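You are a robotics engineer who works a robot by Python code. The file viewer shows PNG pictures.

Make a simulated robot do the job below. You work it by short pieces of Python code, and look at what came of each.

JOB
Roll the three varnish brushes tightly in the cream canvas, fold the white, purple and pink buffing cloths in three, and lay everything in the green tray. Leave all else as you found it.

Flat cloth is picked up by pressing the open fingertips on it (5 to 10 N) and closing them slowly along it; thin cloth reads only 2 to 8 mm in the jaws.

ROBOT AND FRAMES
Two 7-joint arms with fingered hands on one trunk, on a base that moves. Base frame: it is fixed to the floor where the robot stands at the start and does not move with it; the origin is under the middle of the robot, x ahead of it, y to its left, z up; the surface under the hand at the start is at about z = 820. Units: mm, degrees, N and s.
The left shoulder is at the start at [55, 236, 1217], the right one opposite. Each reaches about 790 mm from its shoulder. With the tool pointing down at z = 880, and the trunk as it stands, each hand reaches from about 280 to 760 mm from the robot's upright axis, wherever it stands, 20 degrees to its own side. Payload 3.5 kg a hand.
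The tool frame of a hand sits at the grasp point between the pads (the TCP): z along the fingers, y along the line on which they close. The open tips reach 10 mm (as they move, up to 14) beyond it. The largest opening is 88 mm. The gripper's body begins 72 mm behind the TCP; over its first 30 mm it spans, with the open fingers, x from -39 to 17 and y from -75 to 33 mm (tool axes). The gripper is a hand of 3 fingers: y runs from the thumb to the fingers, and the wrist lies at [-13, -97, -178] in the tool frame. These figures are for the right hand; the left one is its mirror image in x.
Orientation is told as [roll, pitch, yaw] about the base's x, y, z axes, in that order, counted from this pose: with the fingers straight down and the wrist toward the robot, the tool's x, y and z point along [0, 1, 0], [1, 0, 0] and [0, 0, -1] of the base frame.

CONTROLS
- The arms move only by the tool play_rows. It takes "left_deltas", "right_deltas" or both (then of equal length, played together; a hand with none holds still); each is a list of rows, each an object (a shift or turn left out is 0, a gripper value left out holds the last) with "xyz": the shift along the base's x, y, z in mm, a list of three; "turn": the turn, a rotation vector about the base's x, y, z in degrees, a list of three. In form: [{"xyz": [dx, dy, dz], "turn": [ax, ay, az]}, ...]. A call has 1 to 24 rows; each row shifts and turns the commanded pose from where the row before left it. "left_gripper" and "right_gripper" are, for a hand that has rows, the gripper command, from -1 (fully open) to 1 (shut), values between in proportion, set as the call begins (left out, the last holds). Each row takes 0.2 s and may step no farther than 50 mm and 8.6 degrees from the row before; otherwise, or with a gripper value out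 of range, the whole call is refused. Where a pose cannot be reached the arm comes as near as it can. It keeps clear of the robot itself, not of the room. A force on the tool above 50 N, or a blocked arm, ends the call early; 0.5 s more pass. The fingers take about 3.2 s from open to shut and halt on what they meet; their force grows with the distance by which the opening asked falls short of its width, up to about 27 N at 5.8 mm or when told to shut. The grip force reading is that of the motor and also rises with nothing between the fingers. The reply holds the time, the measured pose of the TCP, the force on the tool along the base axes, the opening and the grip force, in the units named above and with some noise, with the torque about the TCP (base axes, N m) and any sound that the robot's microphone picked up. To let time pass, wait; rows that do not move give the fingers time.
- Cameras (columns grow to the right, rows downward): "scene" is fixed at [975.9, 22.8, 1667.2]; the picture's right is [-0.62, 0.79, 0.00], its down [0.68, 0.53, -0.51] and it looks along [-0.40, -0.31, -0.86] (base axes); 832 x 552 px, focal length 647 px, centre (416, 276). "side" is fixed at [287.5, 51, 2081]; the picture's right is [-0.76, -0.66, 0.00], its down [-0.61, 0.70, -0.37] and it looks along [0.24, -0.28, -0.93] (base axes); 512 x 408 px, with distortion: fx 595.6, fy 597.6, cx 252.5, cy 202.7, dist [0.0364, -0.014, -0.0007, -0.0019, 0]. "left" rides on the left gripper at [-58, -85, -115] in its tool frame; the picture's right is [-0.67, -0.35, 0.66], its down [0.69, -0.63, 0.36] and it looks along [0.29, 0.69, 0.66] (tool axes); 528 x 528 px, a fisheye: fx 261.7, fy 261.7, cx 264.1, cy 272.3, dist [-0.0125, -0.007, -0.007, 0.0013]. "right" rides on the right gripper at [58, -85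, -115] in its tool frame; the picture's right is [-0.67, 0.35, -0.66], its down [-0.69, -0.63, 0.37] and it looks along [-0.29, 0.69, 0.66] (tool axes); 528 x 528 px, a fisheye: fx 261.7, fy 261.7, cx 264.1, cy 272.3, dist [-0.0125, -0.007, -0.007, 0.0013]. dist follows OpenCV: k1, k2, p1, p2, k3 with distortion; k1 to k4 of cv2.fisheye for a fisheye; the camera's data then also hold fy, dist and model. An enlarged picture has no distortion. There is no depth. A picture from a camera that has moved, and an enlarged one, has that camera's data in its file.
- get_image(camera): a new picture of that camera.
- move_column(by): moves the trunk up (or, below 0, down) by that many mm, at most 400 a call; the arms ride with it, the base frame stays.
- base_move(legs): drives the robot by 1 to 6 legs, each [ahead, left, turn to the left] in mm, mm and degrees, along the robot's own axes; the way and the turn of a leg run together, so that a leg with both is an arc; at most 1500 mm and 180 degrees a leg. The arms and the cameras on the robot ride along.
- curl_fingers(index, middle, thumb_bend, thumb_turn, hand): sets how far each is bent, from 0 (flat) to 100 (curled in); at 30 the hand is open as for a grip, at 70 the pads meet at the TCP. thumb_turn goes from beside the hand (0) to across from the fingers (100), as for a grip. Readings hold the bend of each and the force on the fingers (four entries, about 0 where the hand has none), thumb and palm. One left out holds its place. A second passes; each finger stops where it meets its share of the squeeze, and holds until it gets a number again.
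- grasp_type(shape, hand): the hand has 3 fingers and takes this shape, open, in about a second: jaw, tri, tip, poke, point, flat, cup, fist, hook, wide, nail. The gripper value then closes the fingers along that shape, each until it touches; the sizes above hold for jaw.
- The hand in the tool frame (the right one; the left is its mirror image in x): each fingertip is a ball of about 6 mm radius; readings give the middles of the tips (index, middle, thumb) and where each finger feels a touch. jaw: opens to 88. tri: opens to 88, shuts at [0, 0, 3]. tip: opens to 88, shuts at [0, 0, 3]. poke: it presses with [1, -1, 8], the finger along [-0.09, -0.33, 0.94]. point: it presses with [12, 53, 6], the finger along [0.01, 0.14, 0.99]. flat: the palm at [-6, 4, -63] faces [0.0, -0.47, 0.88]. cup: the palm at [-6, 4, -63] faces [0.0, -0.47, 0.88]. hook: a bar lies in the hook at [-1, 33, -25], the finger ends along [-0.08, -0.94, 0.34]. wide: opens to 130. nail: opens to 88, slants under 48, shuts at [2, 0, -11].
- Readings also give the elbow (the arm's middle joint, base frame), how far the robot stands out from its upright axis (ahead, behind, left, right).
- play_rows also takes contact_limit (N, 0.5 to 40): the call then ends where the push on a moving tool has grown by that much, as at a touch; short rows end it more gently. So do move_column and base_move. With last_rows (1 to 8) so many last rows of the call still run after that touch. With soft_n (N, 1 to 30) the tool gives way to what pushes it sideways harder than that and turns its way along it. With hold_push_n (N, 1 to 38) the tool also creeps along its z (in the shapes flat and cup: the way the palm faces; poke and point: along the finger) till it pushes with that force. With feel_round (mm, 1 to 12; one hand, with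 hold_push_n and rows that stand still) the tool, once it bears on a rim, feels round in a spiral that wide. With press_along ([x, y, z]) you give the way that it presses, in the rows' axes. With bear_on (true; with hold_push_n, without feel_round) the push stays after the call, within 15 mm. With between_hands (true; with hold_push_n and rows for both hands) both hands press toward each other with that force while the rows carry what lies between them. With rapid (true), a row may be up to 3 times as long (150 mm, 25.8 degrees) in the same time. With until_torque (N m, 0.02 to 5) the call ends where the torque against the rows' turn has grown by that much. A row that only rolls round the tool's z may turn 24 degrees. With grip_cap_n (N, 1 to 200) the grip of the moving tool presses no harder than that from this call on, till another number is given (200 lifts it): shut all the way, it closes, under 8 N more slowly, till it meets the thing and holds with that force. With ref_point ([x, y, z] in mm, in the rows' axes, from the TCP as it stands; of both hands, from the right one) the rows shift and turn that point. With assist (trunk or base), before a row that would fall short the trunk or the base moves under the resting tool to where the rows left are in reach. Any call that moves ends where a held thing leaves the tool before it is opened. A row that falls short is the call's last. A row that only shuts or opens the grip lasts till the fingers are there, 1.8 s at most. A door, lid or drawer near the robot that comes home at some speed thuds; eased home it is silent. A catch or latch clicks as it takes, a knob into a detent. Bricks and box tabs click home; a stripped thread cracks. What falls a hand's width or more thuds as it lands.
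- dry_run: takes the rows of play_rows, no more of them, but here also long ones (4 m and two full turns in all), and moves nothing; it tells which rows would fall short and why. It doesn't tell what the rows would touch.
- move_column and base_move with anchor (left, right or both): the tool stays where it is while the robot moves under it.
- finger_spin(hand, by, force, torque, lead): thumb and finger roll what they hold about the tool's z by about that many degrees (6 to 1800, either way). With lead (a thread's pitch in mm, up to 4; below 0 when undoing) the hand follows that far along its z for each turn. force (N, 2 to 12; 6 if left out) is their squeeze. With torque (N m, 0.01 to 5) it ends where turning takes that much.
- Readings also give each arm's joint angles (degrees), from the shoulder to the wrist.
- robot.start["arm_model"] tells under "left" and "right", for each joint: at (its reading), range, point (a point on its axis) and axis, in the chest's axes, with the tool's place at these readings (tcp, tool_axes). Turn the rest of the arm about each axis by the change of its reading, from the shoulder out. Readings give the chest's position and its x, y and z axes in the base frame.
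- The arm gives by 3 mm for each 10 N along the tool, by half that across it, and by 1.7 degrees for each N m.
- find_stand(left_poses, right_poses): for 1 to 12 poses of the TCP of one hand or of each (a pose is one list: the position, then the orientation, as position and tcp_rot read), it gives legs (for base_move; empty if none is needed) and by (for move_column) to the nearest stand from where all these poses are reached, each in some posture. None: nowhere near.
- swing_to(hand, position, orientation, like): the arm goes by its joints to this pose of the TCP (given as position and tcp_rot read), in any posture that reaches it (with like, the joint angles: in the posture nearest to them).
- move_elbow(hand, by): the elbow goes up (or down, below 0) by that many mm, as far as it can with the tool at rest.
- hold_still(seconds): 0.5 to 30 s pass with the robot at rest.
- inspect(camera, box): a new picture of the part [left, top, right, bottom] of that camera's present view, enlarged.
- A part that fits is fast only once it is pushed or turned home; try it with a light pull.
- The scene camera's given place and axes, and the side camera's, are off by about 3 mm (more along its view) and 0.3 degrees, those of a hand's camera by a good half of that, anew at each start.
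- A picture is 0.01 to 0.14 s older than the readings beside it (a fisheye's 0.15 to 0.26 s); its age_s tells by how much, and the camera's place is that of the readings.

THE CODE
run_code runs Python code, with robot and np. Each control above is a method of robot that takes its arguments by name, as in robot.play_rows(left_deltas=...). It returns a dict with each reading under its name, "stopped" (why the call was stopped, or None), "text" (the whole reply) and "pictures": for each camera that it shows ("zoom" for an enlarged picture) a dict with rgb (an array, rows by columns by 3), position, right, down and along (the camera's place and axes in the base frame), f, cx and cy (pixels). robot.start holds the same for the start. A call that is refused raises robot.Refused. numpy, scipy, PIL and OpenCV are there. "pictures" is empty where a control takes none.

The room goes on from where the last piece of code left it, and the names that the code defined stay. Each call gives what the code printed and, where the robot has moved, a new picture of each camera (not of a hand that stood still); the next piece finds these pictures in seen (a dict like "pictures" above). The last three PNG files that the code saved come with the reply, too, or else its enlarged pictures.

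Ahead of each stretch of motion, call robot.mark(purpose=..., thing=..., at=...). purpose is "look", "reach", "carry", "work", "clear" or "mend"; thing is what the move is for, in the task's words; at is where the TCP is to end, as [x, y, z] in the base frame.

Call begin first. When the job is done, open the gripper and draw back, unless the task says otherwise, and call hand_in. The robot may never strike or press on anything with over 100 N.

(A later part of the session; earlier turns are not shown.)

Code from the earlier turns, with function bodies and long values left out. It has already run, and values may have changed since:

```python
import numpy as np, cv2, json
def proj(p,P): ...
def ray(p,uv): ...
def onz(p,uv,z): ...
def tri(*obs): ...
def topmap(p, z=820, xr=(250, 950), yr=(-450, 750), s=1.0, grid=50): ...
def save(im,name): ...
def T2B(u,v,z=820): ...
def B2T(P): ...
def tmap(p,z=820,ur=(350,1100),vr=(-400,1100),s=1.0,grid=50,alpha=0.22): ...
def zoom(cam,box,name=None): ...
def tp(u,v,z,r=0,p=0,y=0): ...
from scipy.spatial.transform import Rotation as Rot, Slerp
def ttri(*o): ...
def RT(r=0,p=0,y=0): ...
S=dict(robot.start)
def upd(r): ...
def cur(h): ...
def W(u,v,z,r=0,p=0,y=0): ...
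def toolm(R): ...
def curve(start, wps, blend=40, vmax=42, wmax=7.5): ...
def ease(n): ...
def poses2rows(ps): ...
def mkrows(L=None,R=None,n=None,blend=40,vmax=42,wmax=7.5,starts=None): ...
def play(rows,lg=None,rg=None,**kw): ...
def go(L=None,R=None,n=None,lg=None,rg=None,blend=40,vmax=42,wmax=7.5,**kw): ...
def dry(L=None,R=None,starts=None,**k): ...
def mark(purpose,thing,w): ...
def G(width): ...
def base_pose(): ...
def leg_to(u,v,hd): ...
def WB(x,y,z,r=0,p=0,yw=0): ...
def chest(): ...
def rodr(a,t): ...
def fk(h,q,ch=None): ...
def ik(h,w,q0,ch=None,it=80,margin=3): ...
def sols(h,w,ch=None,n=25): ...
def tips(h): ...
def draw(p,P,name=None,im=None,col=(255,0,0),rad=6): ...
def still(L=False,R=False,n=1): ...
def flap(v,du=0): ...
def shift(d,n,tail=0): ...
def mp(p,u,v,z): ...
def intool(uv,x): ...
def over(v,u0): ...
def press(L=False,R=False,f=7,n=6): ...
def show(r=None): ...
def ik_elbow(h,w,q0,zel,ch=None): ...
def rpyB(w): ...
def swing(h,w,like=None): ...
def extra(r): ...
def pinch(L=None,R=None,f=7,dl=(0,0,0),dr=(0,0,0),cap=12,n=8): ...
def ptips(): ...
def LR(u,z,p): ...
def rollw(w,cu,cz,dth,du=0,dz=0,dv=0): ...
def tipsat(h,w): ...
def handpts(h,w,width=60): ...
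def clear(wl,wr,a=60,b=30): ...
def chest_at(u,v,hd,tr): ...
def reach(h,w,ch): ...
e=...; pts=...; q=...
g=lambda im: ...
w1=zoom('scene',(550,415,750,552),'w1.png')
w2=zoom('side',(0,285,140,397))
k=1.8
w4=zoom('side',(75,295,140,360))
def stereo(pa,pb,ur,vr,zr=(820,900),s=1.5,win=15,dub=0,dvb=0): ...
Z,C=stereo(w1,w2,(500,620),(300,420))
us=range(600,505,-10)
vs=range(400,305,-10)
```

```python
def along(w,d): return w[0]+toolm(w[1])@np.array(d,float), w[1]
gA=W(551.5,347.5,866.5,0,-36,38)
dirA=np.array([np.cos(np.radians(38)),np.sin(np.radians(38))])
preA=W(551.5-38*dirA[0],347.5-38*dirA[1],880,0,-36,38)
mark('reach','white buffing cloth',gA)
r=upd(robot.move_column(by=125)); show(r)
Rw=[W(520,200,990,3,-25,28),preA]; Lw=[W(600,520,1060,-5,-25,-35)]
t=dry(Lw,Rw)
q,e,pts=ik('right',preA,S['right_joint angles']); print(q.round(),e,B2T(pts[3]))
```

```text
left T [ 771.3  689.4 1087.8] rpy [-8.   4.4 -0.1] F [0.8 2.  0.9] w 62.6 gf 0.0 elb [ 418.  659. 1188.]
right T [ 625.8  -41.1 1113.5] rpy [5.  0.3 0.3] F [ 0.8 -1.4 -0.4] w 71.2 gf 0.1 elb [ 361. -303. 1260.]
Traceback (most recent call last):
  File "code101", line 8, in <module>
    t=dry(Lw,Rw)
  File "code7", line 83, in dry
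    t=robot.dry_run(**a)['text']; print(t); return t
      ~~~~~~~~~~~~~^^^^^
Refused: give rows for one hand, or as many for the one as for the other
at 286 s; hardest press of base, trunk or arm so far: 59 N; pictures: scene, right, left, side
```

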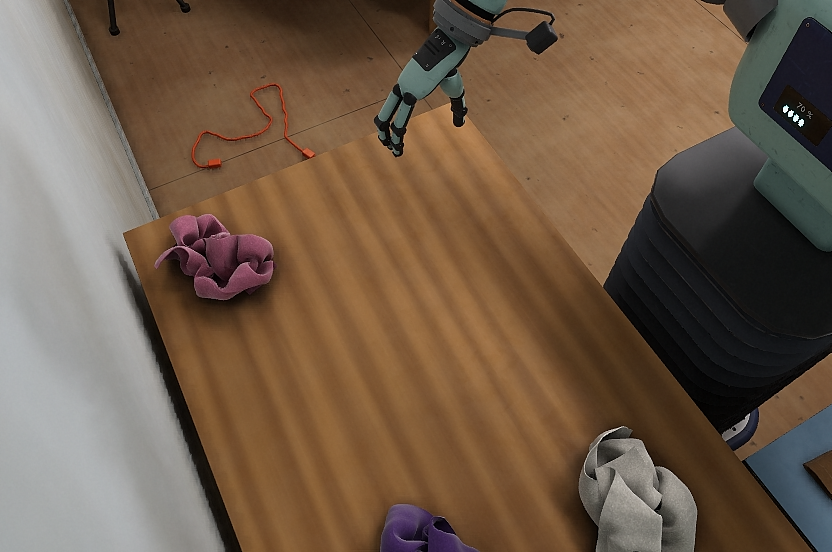

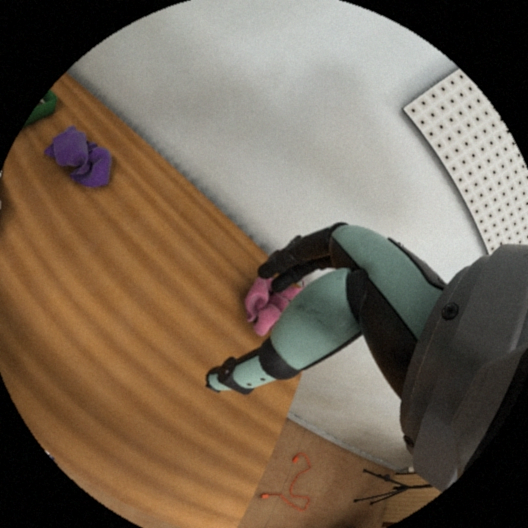

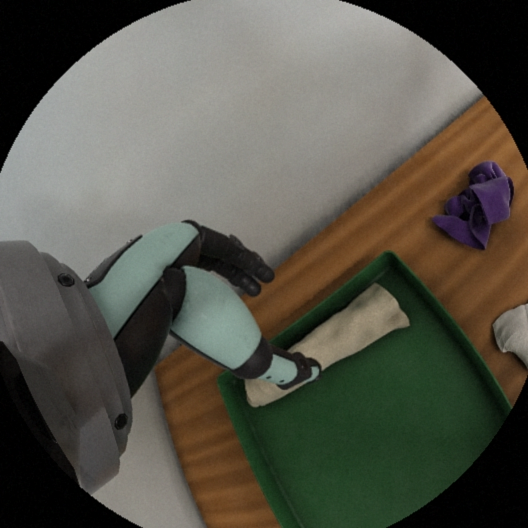

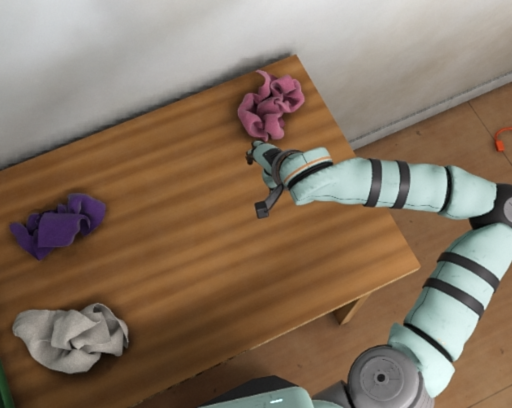

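```python
def dry2(L=None,R=None,quiet=False,**k):
    rows=mkrows(L,R,**k); n=len(next(iter(rows.values())))
    if n>24:
        a={}
        for h,w in (('left',L),('right',R)):
            if w is not None:
                f,c=curve(cur(h),w if isinstance(w,list) else [w],k.get('blend',40),42,7.5); a[h+'_deltas']=poses2rows([f(t*c) for t in np.linspace(0,1,25)])
        rows=a
    t=robot.dry_run(**rows)['text']; t='\n'.join(l for l in t.split('\n') if 'fingertips' not in l)
    if not quiet: print(n,'rows:',t)
    return 'every row' in t
dry2(Lw,Rw,blend=100)
q,e,pts=ik('right',preA,S['right_joint angles']); print(q.round(),e,B2T(pts[3]))
z3=zoom('left',(235,260,435,460)); save(cv2.resize(g(z3['rgb']),None,fx=1.5,fy=1.5,interpolation=cv2.INTER_CUBIC),'z3.png')
save(g(tmap(z3,z=840,ur=(700,900),vr=(540,940),s=2.5,grid=20,alpha=0.12)),'m.png')
```

```text
12 rows: every row is in reach
[ 49.  19. -88. 110.  -8. -77. 106.] 0.010978189982565275 [428.68581866 -80.76421724 999.40899742]
at 286 s; hardest press of base, trunk or arm so far: 59 N; pictures: scene, side, z3.png, m.png
```

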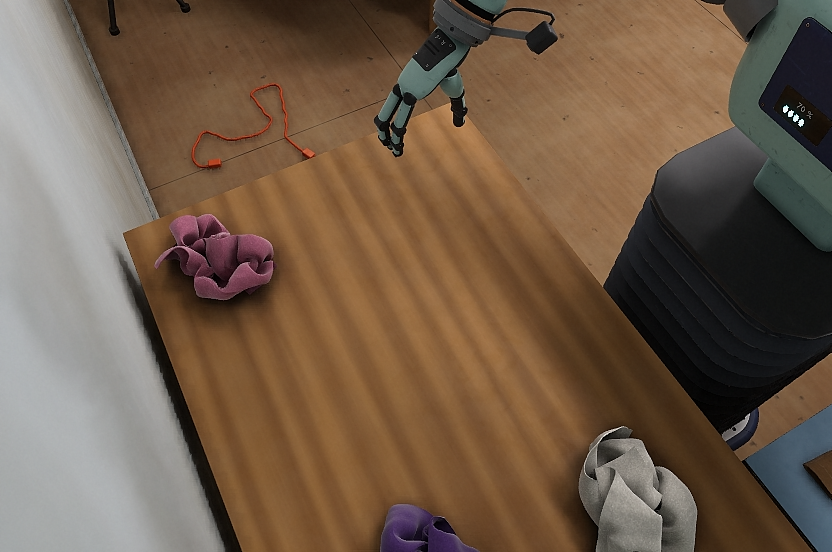

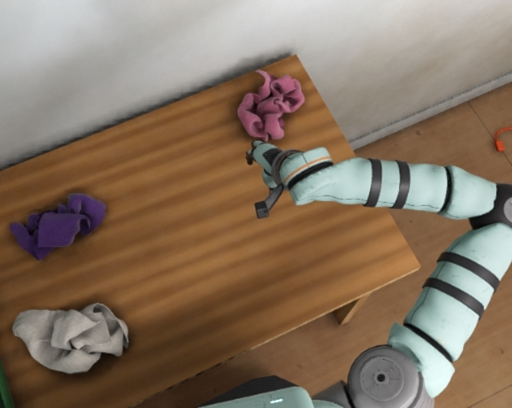

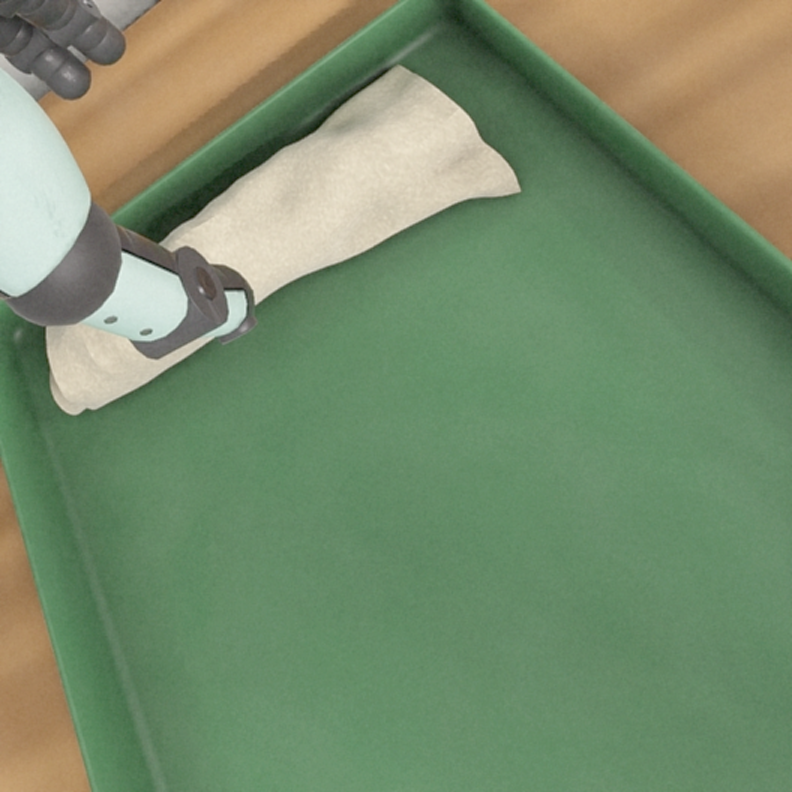

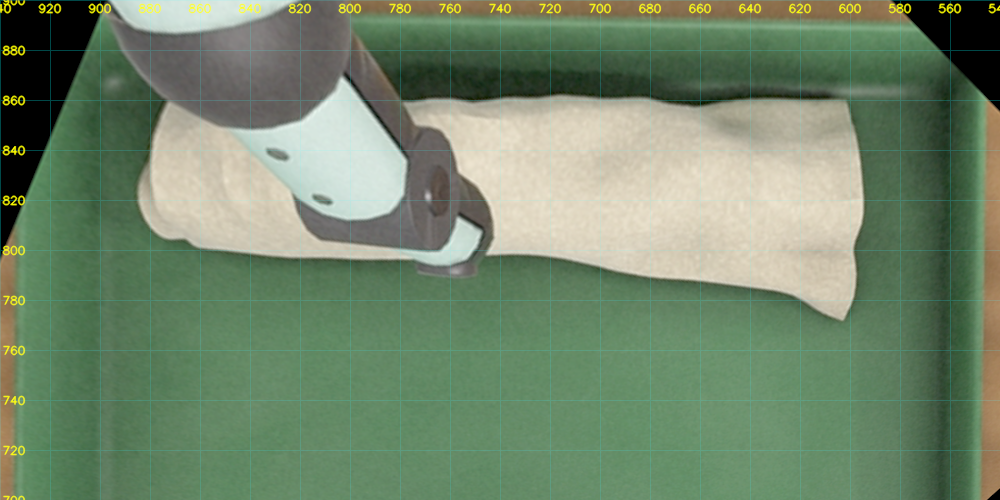

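```python
Lw=[W(690,490,1040,-5,-10,0)]
mark('reach','white buffing cloth',gA)
r=go(L=Lw,R=Rw,blend=100,n=15,lg=G(40),rg=G(26),grip_cap_n=12); show(r); ptips()
pl=robot.get_image(camera='left')['pictures']['left']
c=proj(pl,T2B(820,640,840)); print(c)
z3=zoom('left',(c[0]-50,c[1]-50,c[0]+50,c[1]+50)); save(cv2.resize(g(z3['rgb']),None,fx=1.5,fy=1.5,interpolation=cv2.INTER_CUBIC),'z3.png'); RL2=z3
pr=robot.get_image(camera='right')['pictures']['right']; c=proj(pr,T2B(540,340,864)); print(c)
z4=zoom('right',(c[0]-70,c[1]-70,c[0]+70,c[1]+70),'z4.png')
w3=zoom('scene',(570,390,700,490),'w3.png')
```

```text
left T [ 688.8  491.3 1042. ] rpy [ -5.1 -10.3   0.2] F [-0.7  1.3 -0.2] w 39.9 gf 0.0 elb [ 345.  696. 1130.]
right T [520.4 324.1 880.8] rpy [ -0.2 -36.1  38.1] F [ 2.6  1.1 -2.6] w 26.7 gf 0.0 elb [309. -73. 920.]
left [[715.2, 485.2, 1044.3], [714.9, 499.4, 1042.8], [662.2, 491.5, 1034.6]]
right [[530.6, 339.1, 889.3], [540.3, 326.9, 890.3], [509.2, 315.5, 866.7]]
[264.14776403 371.48040104]
[231.03965709 319.10515961]
at 290 s; hardest press of base, trunk or arm so far: 59 N; pictures: scene, right, left, side, z3.png, z4.png, w3.png
```

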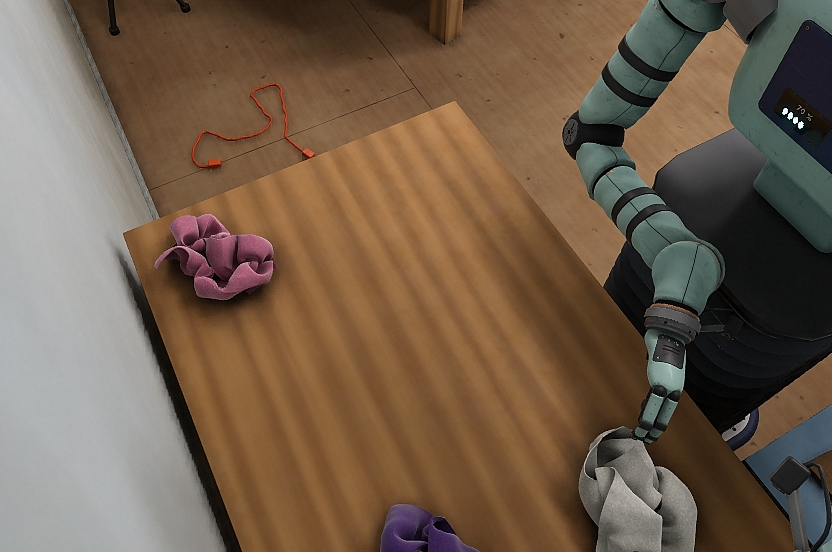

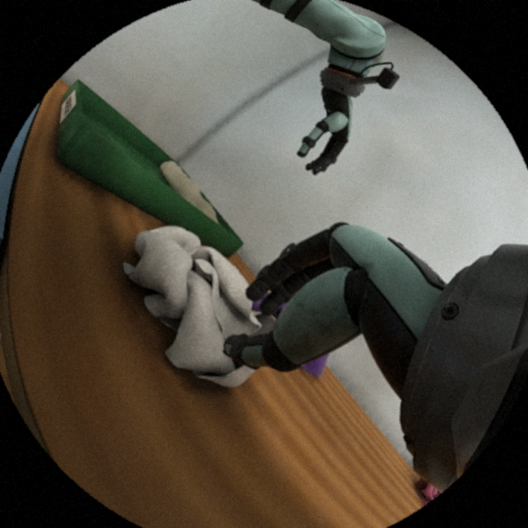

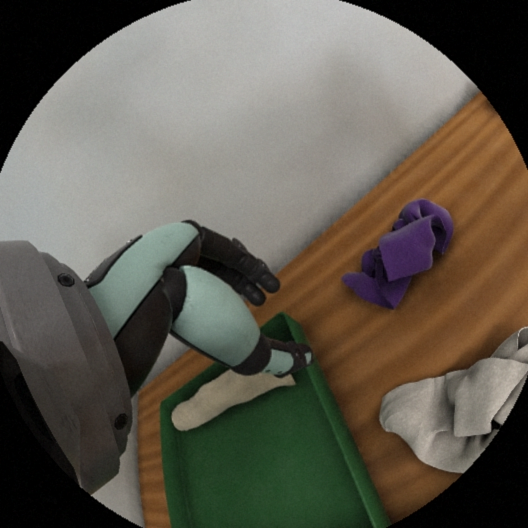

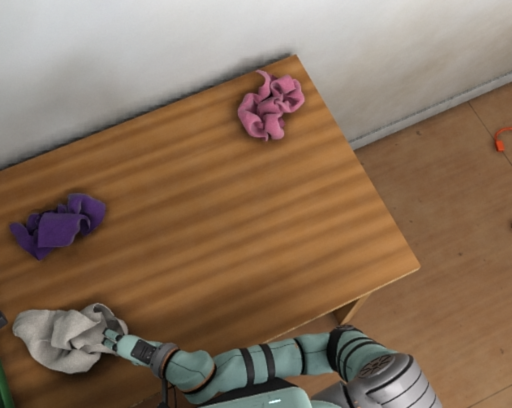

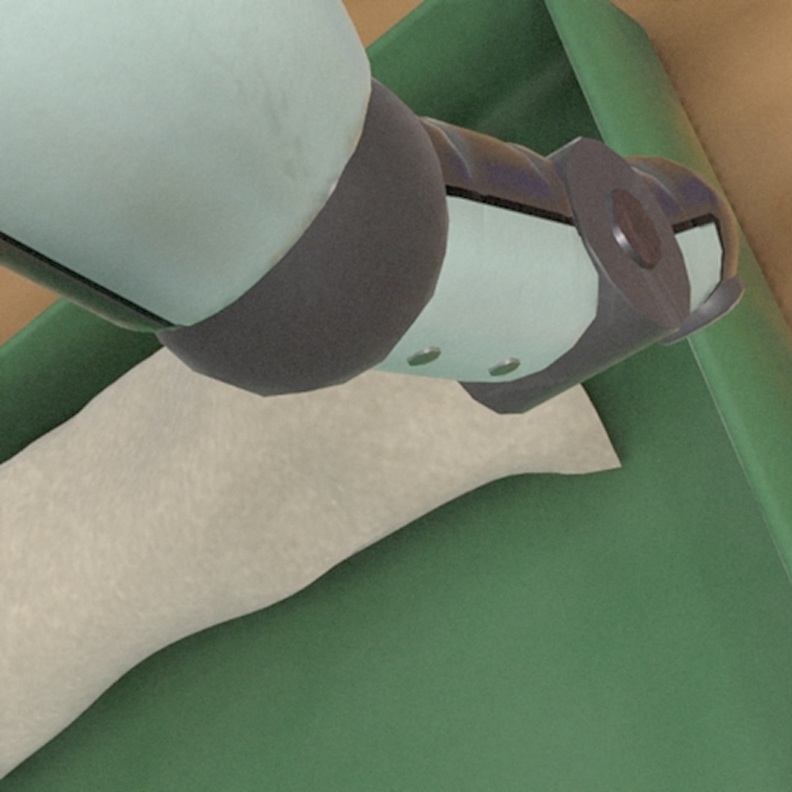

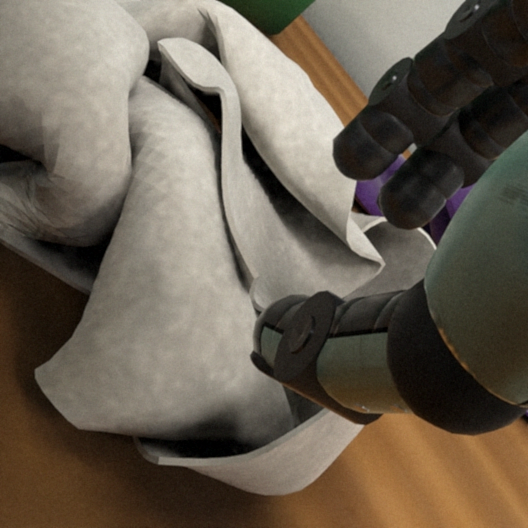

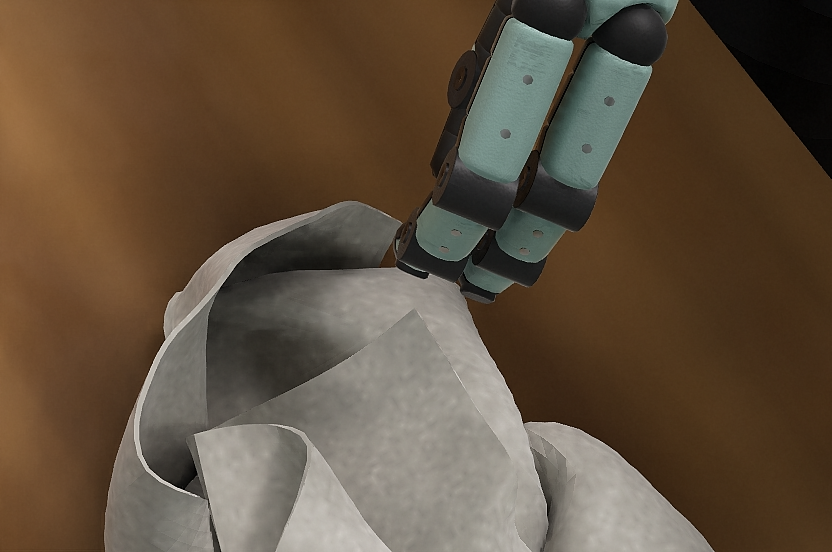

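```python
def dots(p,pts,name,k=1.5,gam=True):
    im=np.ascontiguousarray(g(p['rgb']) if gam else p['rgb']); im=cv2.resize(im,None,fx=k,fy=k,interpolation=cv2.INTER_CUBIC)
    for i,t in enumerate(pts):
        c=proj(p,T2B(*t))*k; cv2.circle(im,(int(c[0]),int(c[1])),4,(255,0,0),1); cv2.putText(im,str(i),(int(c[0])+5,int(c[1])),0,0.5,(255,0,0),1)
    if name: save(im,name)
    return im
c=proj(pr,T2B(540,345,860))
z4=zoom('right',(c[0]-40,c[1]-40,c[0]+40,c[1]+40))
dots(z4,[(536.4,335.6,864.3),(550.5,383.7,871.2),(536.4,335.6,850),(551.5,347.5,866.5)],'z4.png')
for z in (855,858,861,864,867): print(z,B2T(onz(w3,(415,310),z)).round(1),proj(z4,onz(w3,(415,310),z))*1.5)
```

```text
855 [532.2 336.5 855. ] [378.33078717 511.54886443]
858 [533.5 336.8 858. ] [415.55924204 481.18062946]
861 [534.8 337.  861. ] [452.38060521 451.14446997]
864 [536.1 337.3 864. ] [488.80151766 421.43496871]
867 [537.4 337.6 867. ] [524.8284767  392.04682566]
at 290 s; hardest press of base, trunk or arm so far: 59 N; pictures: z4.png
```

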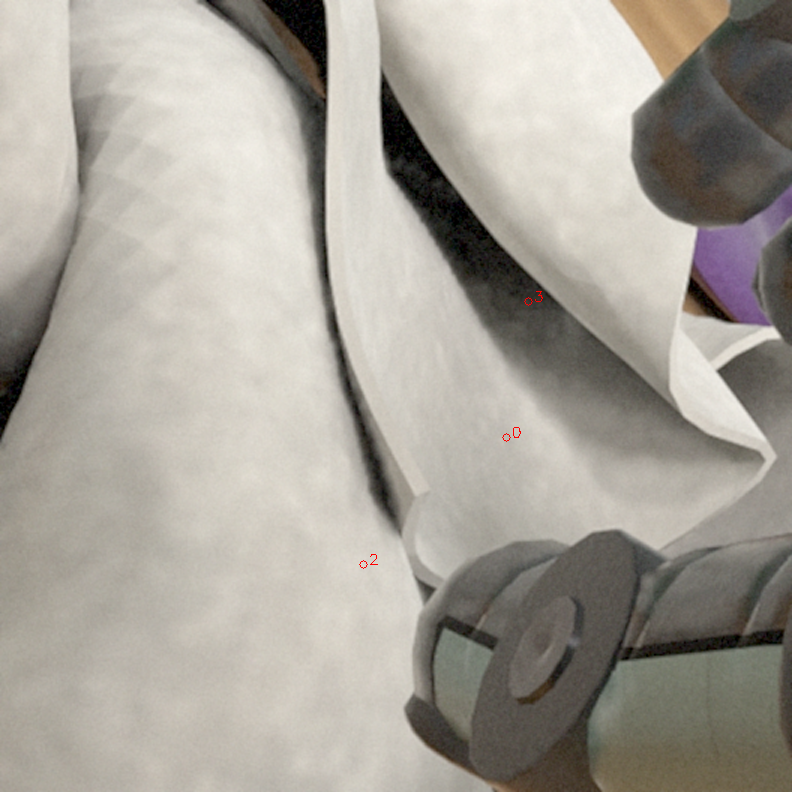

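```python
gA=W(550,348,859.5,0,-30,75)
Rw=[W(538,324,881,0,-32,66),W(545,331,864,0,-30,75),gA]
if dry2(None,Rw,blend=12):
    mark('reach','white buffing cloth',gA)
    r=go(R=Rw,blend=12,n=11); show(r); ptips()
pr=robot.get_image(camera='right')['pictures']['right']; c=proj(pr,cur('right')[0])
z4=zoom('right',(c[0]-60,c[1]-60,c[0]+60,c[1]+60)); dots(z4,[],'z4.png')
w3=zoom('scene',(570,390,700,490),'w3.png')
```

```text
7 rows: every row is in reach
left T [ 688.7  491.  1042.2] rpy [ -5.1 -10.3   0.2] F [-0.6  1.4 -0.3] w 39.9 gf 0.1 elb [ 345.  696. 1131.]
right T [549.6 347.3 859.4] rpy [  0.3 -30.1  74.6] F [ 2.4  1.7 -1.7] w 26.7 gf 0.0 elb [ 466.  -96. 1048.]
left [[715.1, 485.0, 1044.5], [714.8, 499.1, 1043.0], [662.1, 491.2, 1034.8]]
right [[549.0, 366.2, 866.1], [564.2, 362.4, 867.0], [545.3, 332.4, 846.8]]
at 293 s; hardest press of base, trunk or arm so far: 59 N; pictures: scene, right, side, z4.png, w3.png
```

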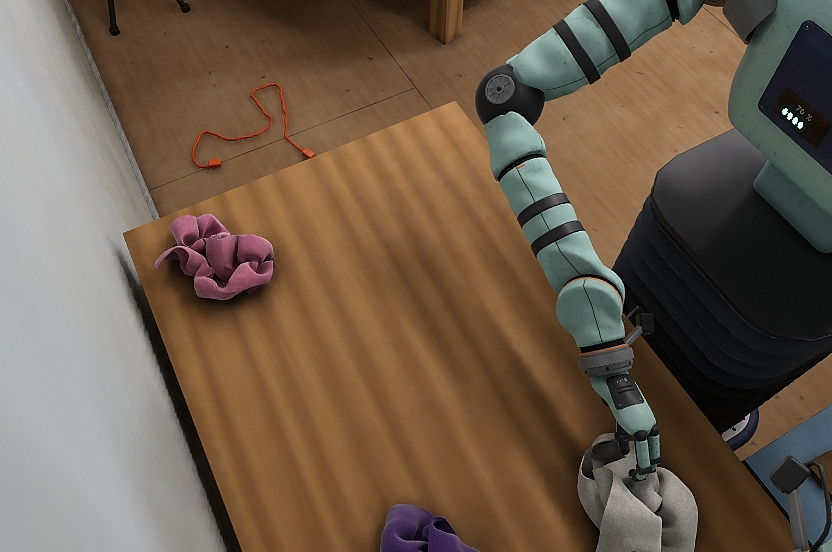

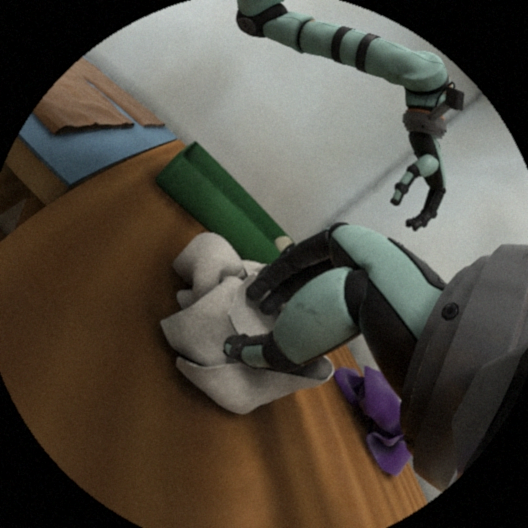

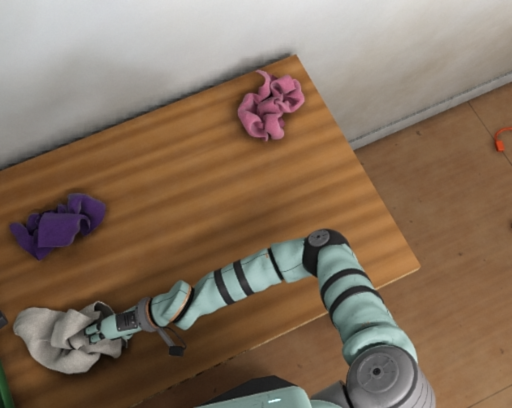

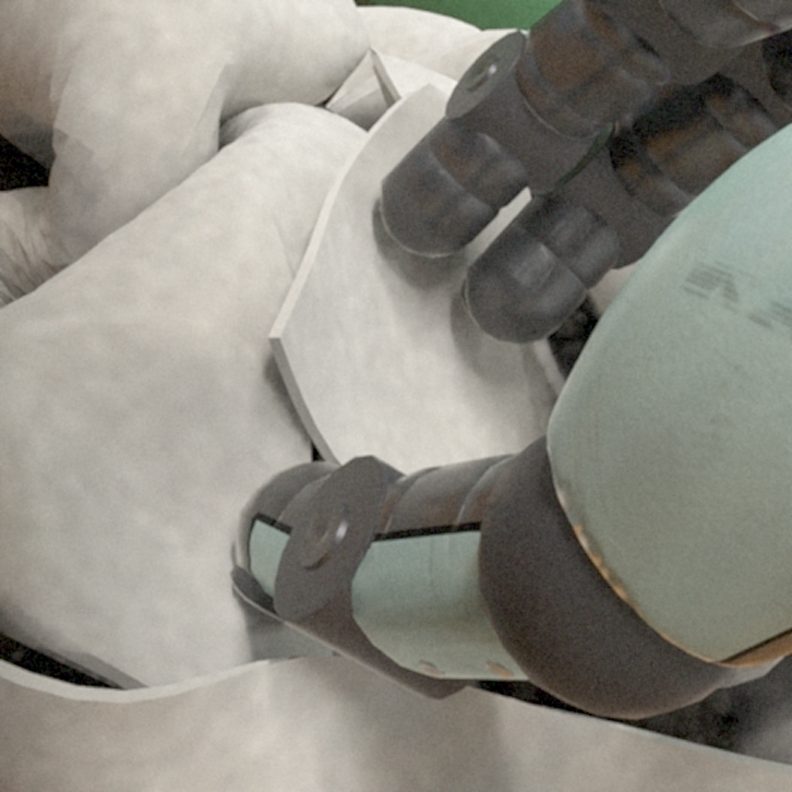

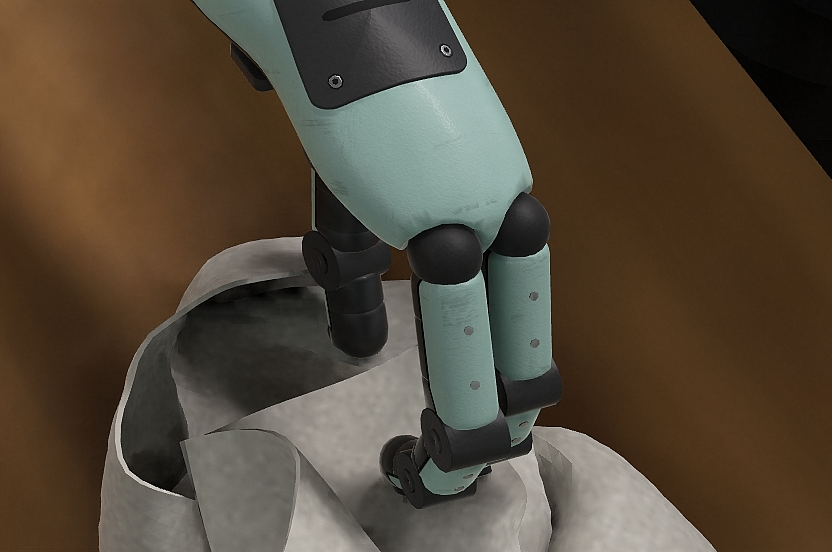

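```python
def turn_about(w,P,dp):
    p,R=w; ax=R.apply([0,1,0]); Q=Rot.from_rotvec(np.radians(dp)*ax); return P+Q.apply(p-P),Q*R
tp=np.array(tips('right')); fm=tp[:2].mean(0)
w=turn_about(cur('right'),fm,-11); w=(w[0]+T2B(0.3,1.5,1.0),w[1]); print(B2T(w[0]),tipsat('right',w))
r=go(R=[w],n=3); ptips()
pr=robot.get_image(camera='right')['pictures']['right']; c=proj(pr,cur('right')[0])
z4=zoom('right',(c[0]-60,c[1]-60,c[0]+60,c[1]+60)); dots(z4,[],'z4.png')
w3=zoom('scene',(570,390,700,490),'w3.png')
```

```text
[550.29280827 350.46602506 857.0548815 ] [[549.4 367.8 867.1]
 [564.4 363.8 868. ]
 [546.8 338.2 841.8]]
left [[715.1, 484.7, 1044.6], [714.8, 498.9, 1043.1], [662.1, 491.0, 1034.9]]
right [[549.7, 368.5, 866.8], [564.8, 364.5, 867.8], [547.3, 338.8, 841.5]]
at 294 s; hardest press of base, trunk or arm so far: 59 N; pictures: scene, right, side, z4.png, w3.png
```

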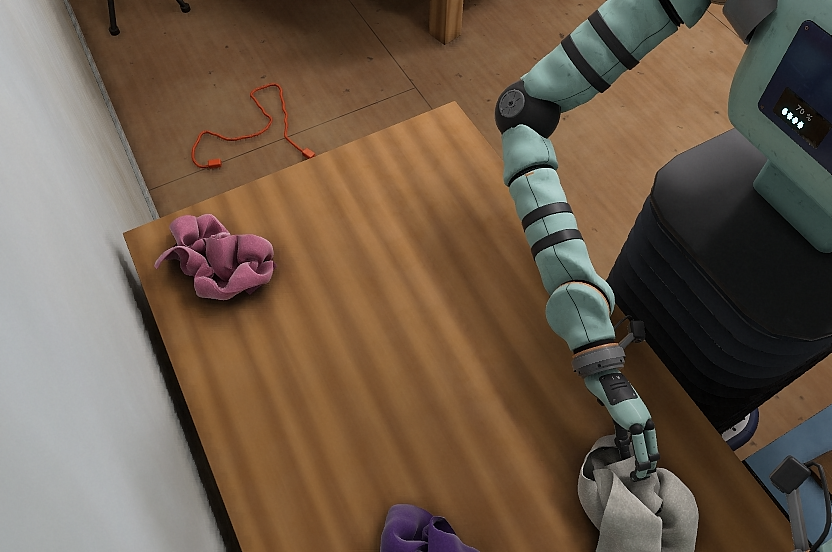

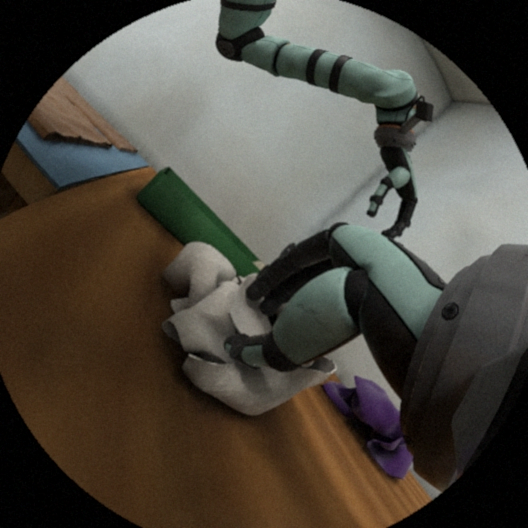

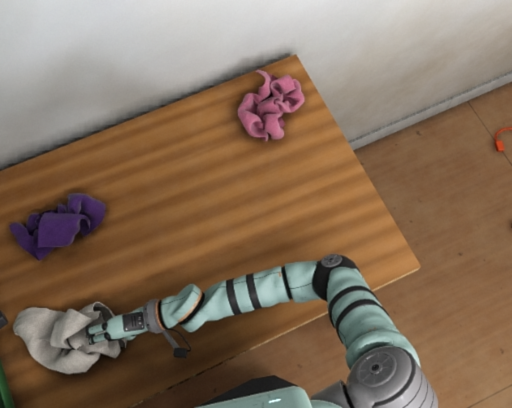

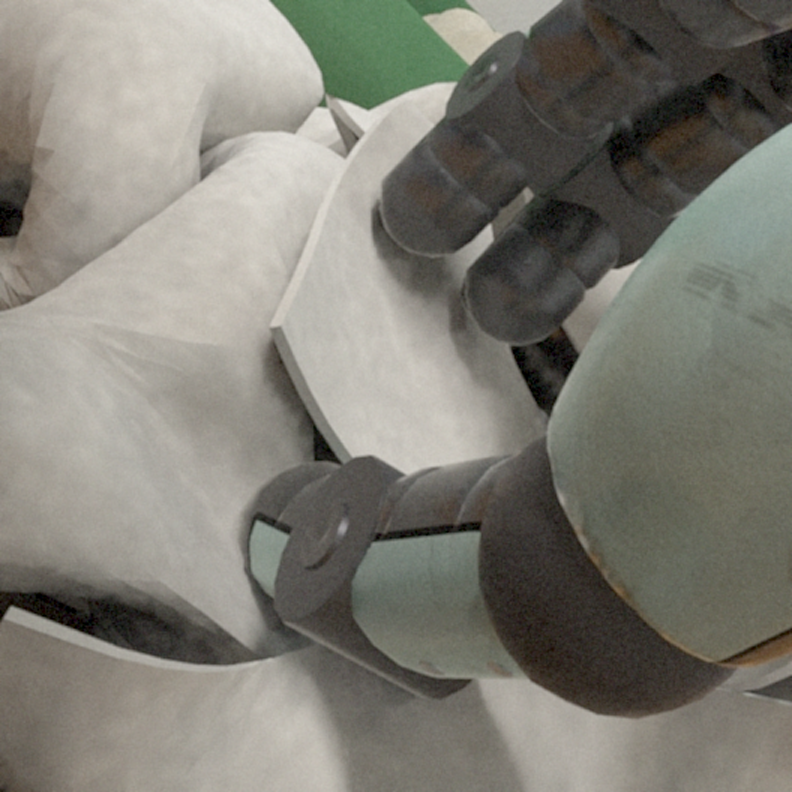

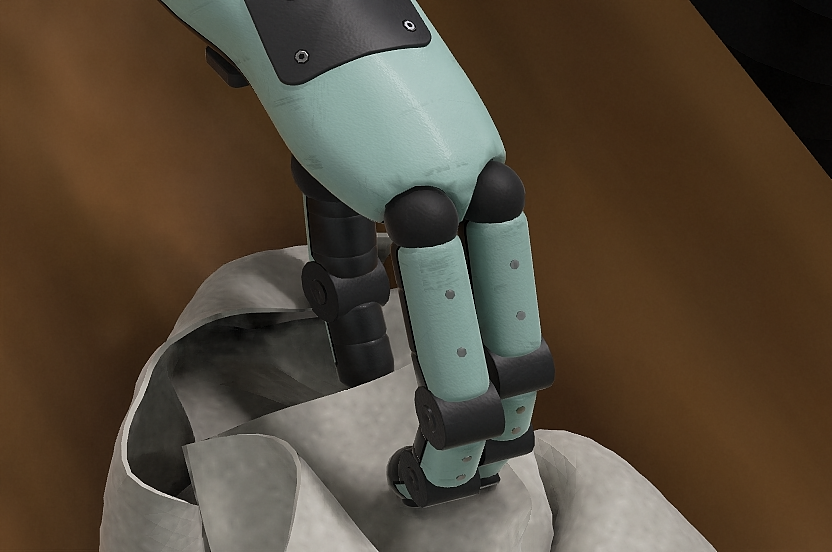

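```python
w=along(cur('right'),(0,2,1))
r=go(R=[w],n=7,rg=1,grip_cap_n=12); show(r); print(S['right_fingertips'])
pr=robot.get_image(camera='right')['pictures']['right']; c=proj(pr,cur('right')[0])
z4=zoom('right',(c[0]-60,c[1]-60,c[0]+60,c[1]+60)); a=dots(z4,[],None,1)
mark('work','white buffing cloth',W(660,150,1260))
r=go(R=[W(552,345,900,0,-38,75),W(565,325,980,0,-32,75)],n=8); show(r)
pr=robot.get_image(camera='right')['pictures']['right']; c=proj(pr,cur('right')[0])
z4=zoom('right',(c[0]-80,c[1]-60,c[0]+80,c[1]+100)); save(np.hstack([a,dots(z4,[],None,1)]),'z4.png')
```

```text
left T [ 688.9  490.7 1042.2] rpy [ -5.1 -10.3   0.2] F [-0.5  1.1 -0.4] w 39.9 gf 0.2 elb [ 345.  696. 1131.]
right T [551.  352.5 857.2] rpy [ -0.1 -41.1  74.9] F [ 2.6 -0.2 -3. ] w 0.0 gf 12.1 elb [ 426. -100.  999.]
[[5.7, 1.4, 3.1], [-9.6, 0.3, 4.7], [-1.4, -5.8, 4.3]]
left T [ 688.8  490.7 1042.3] rpy [ -5.1 -10.3   0.2] F [-0.8  0.5 -0.9] w 39.9 gf 0.0 elb [ 345.  696. 1131.]
right T [565.1 324.8 980.8] rpy [  0.4 -32.3  74.8] F [ 1.8  0.7 -1.1] w 0.0 gf 12.1 elb [ 498. -130. 1140.]
at 300 s; hardest press of base, trunk or arm so far: 59 N; pictures: scene, right, side, z4.png
```

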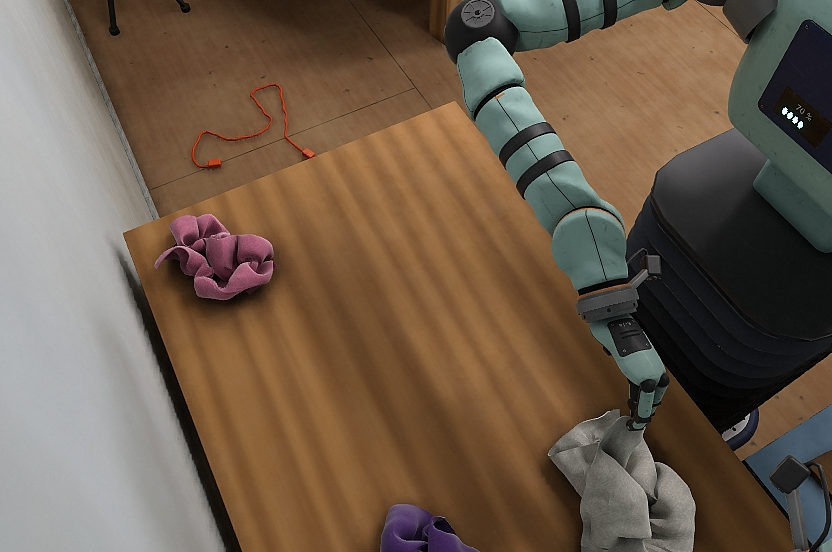

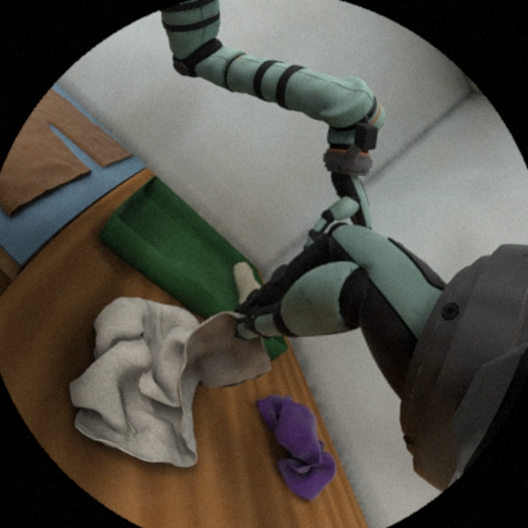

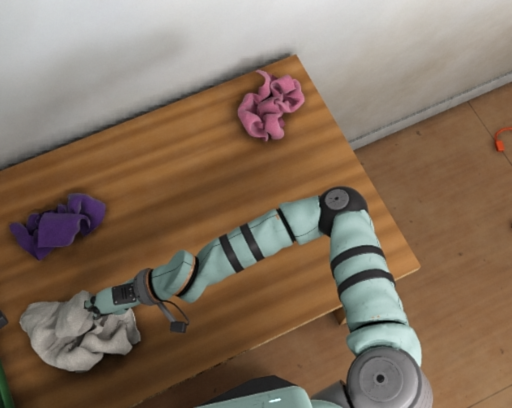

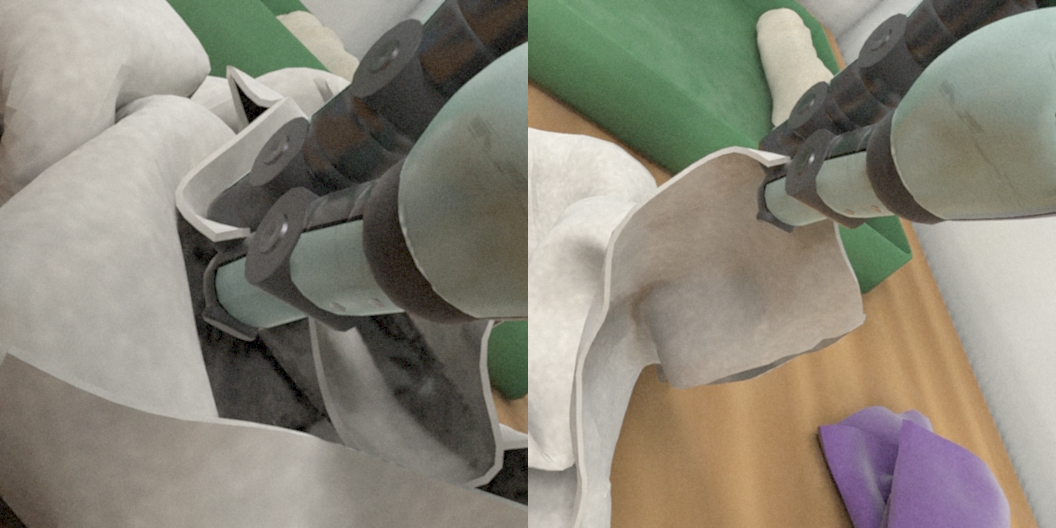

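```python
Rw=[W(600,270,1130,0,-38,70),W(650,170,1260,0,-45,65)]
Lw=[W(560,470,1040,-5,-30,-45)]
if dry2(Lw,Rw,blend=100):
    r=go(L=Lw,R=Rw,blend=100,n=14); show(r)
def look(pts,rad=170,cams=('scene','side','left'),names=None,k=1.0):
    out={}
    for c in cams:
        p=robot.get_image(camera=c)['pictures'][c]; uv=np.array([proj(p,T2B(*t)) for t in pts]); d=np.linalg.norm(T2B(*np.mean(pts,0))-np.array(p['position']))
        m=rad*p['f']/d; H,Wd=p['rgb'].shape[:2]
        b=[max(0,uv[:,0].min()-m),max(0,uv[:,1].min()-m),min(Wd,uv[:,0].max()+m),min(H,uv[:,1].max()+m)]
        z=zoom(c,b); out[c]=z
        im=z['rgb'] if c in('scene','side') else g(z['rgb'])
        save(im,'k_%s.png'%c)
    return out
K=look([(650,170,1260),(650,170,830)],110)
```

```text
9 rows: every row is in reach
left T [ 559.4  469.4 1040.4] rpy [ -5.3 -30.2 -44.7] F [ 0.1  0.8 -0.6] w 39.9 gf 0.1 elb [ 194.  723. 1109.]
right T [ 649.4  170.9 1259.4] rpy [ -0.2 -44.6  65.2] F [ 0.6  0.1 -2.4] w 0.0 gf 12.0 elb [ 402. -235. 1367.]
at 305 s; hardest press of base, trunk or arm so far: 59 N; pictures: scene, right, left, side, k_scene.png, k_side.png, k_left.png
```

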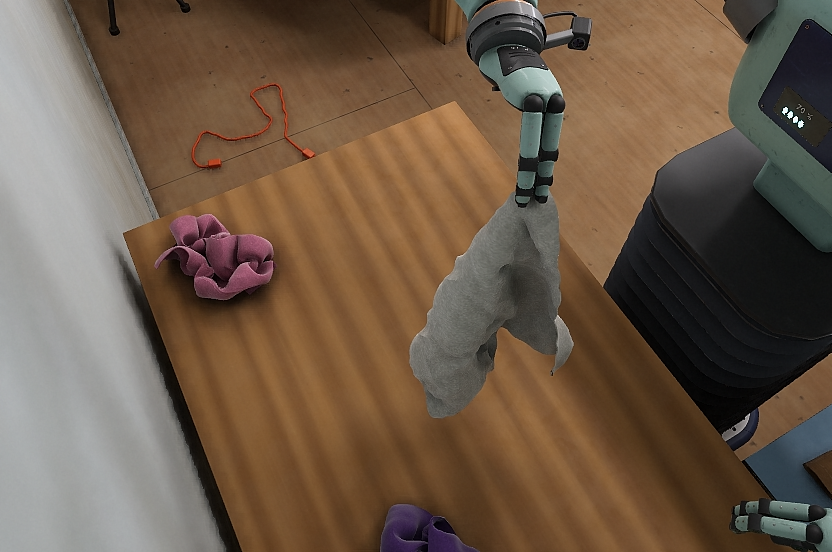

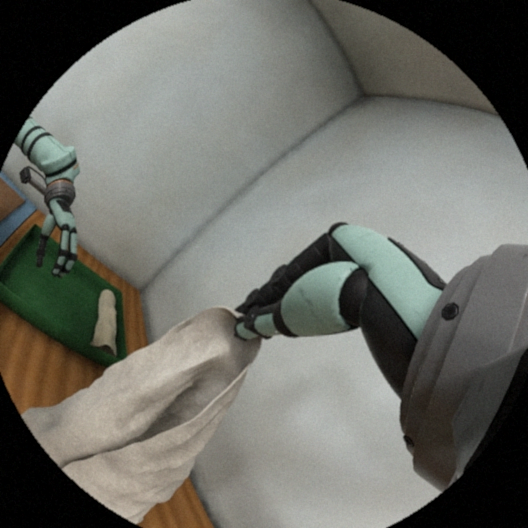

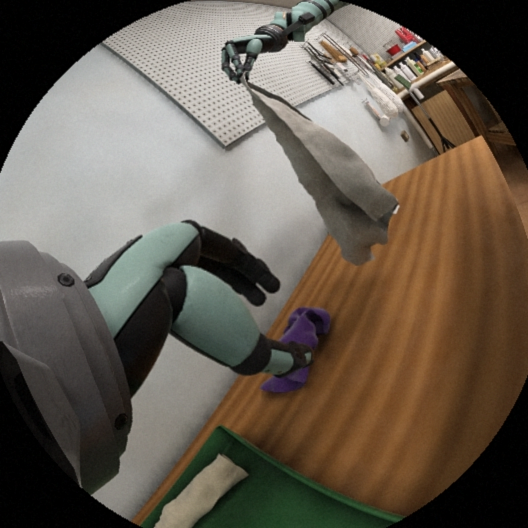

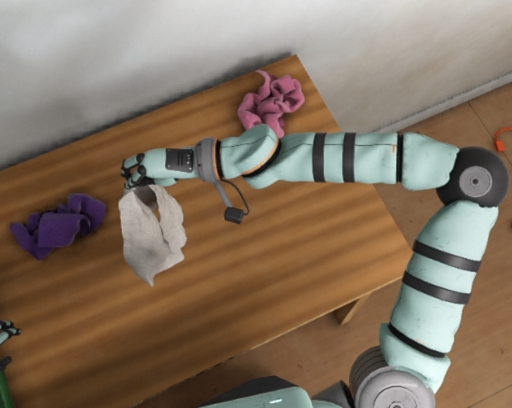

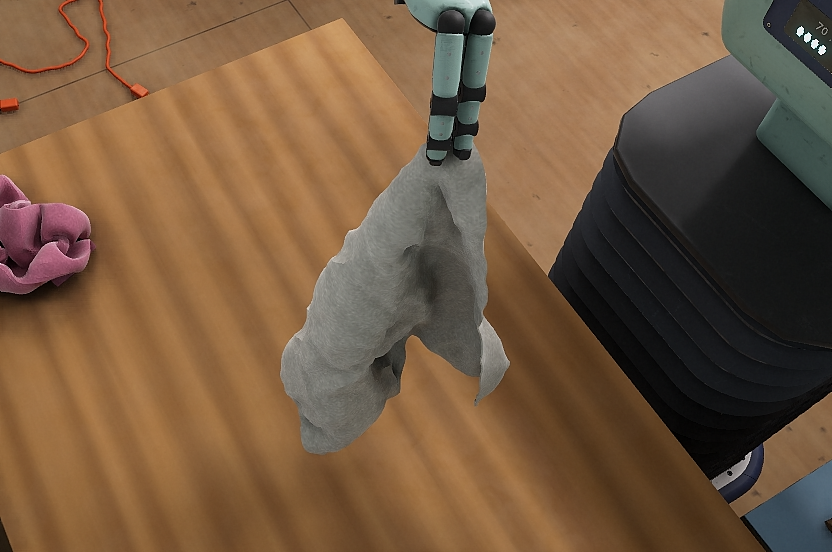

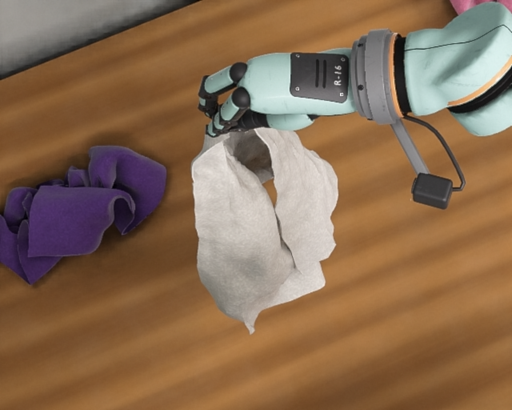

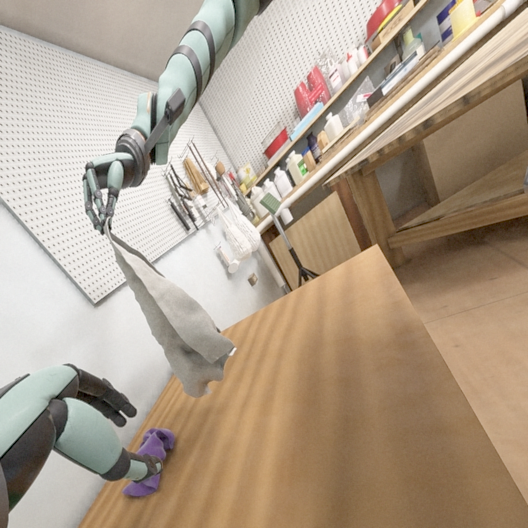

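```python
s1=zoom('scene',(400,280,600,430),'s1.png')
d1=zoom('side',(105,175,205,290)); save(cv2.resize(d1['rgb'],None,fx=1.8,fy=1.8,interpolation=cv2.INTER_CUBIC),'d1.png'); print(d1['rgb'].shape)
l1=zoom('left',(290,140,420,270)); save(cv2.resize(g(l1['rgb']),None,fx=1.6,fy=1.6,interpolation=cv2.INTER_CUBIC),'l1.png')
```

```text
(410, 512, 3)
at 307 s; hardest press of base, trunk or arm so far: 59 N; pictures: s1.png, d1.png, l1.png
```

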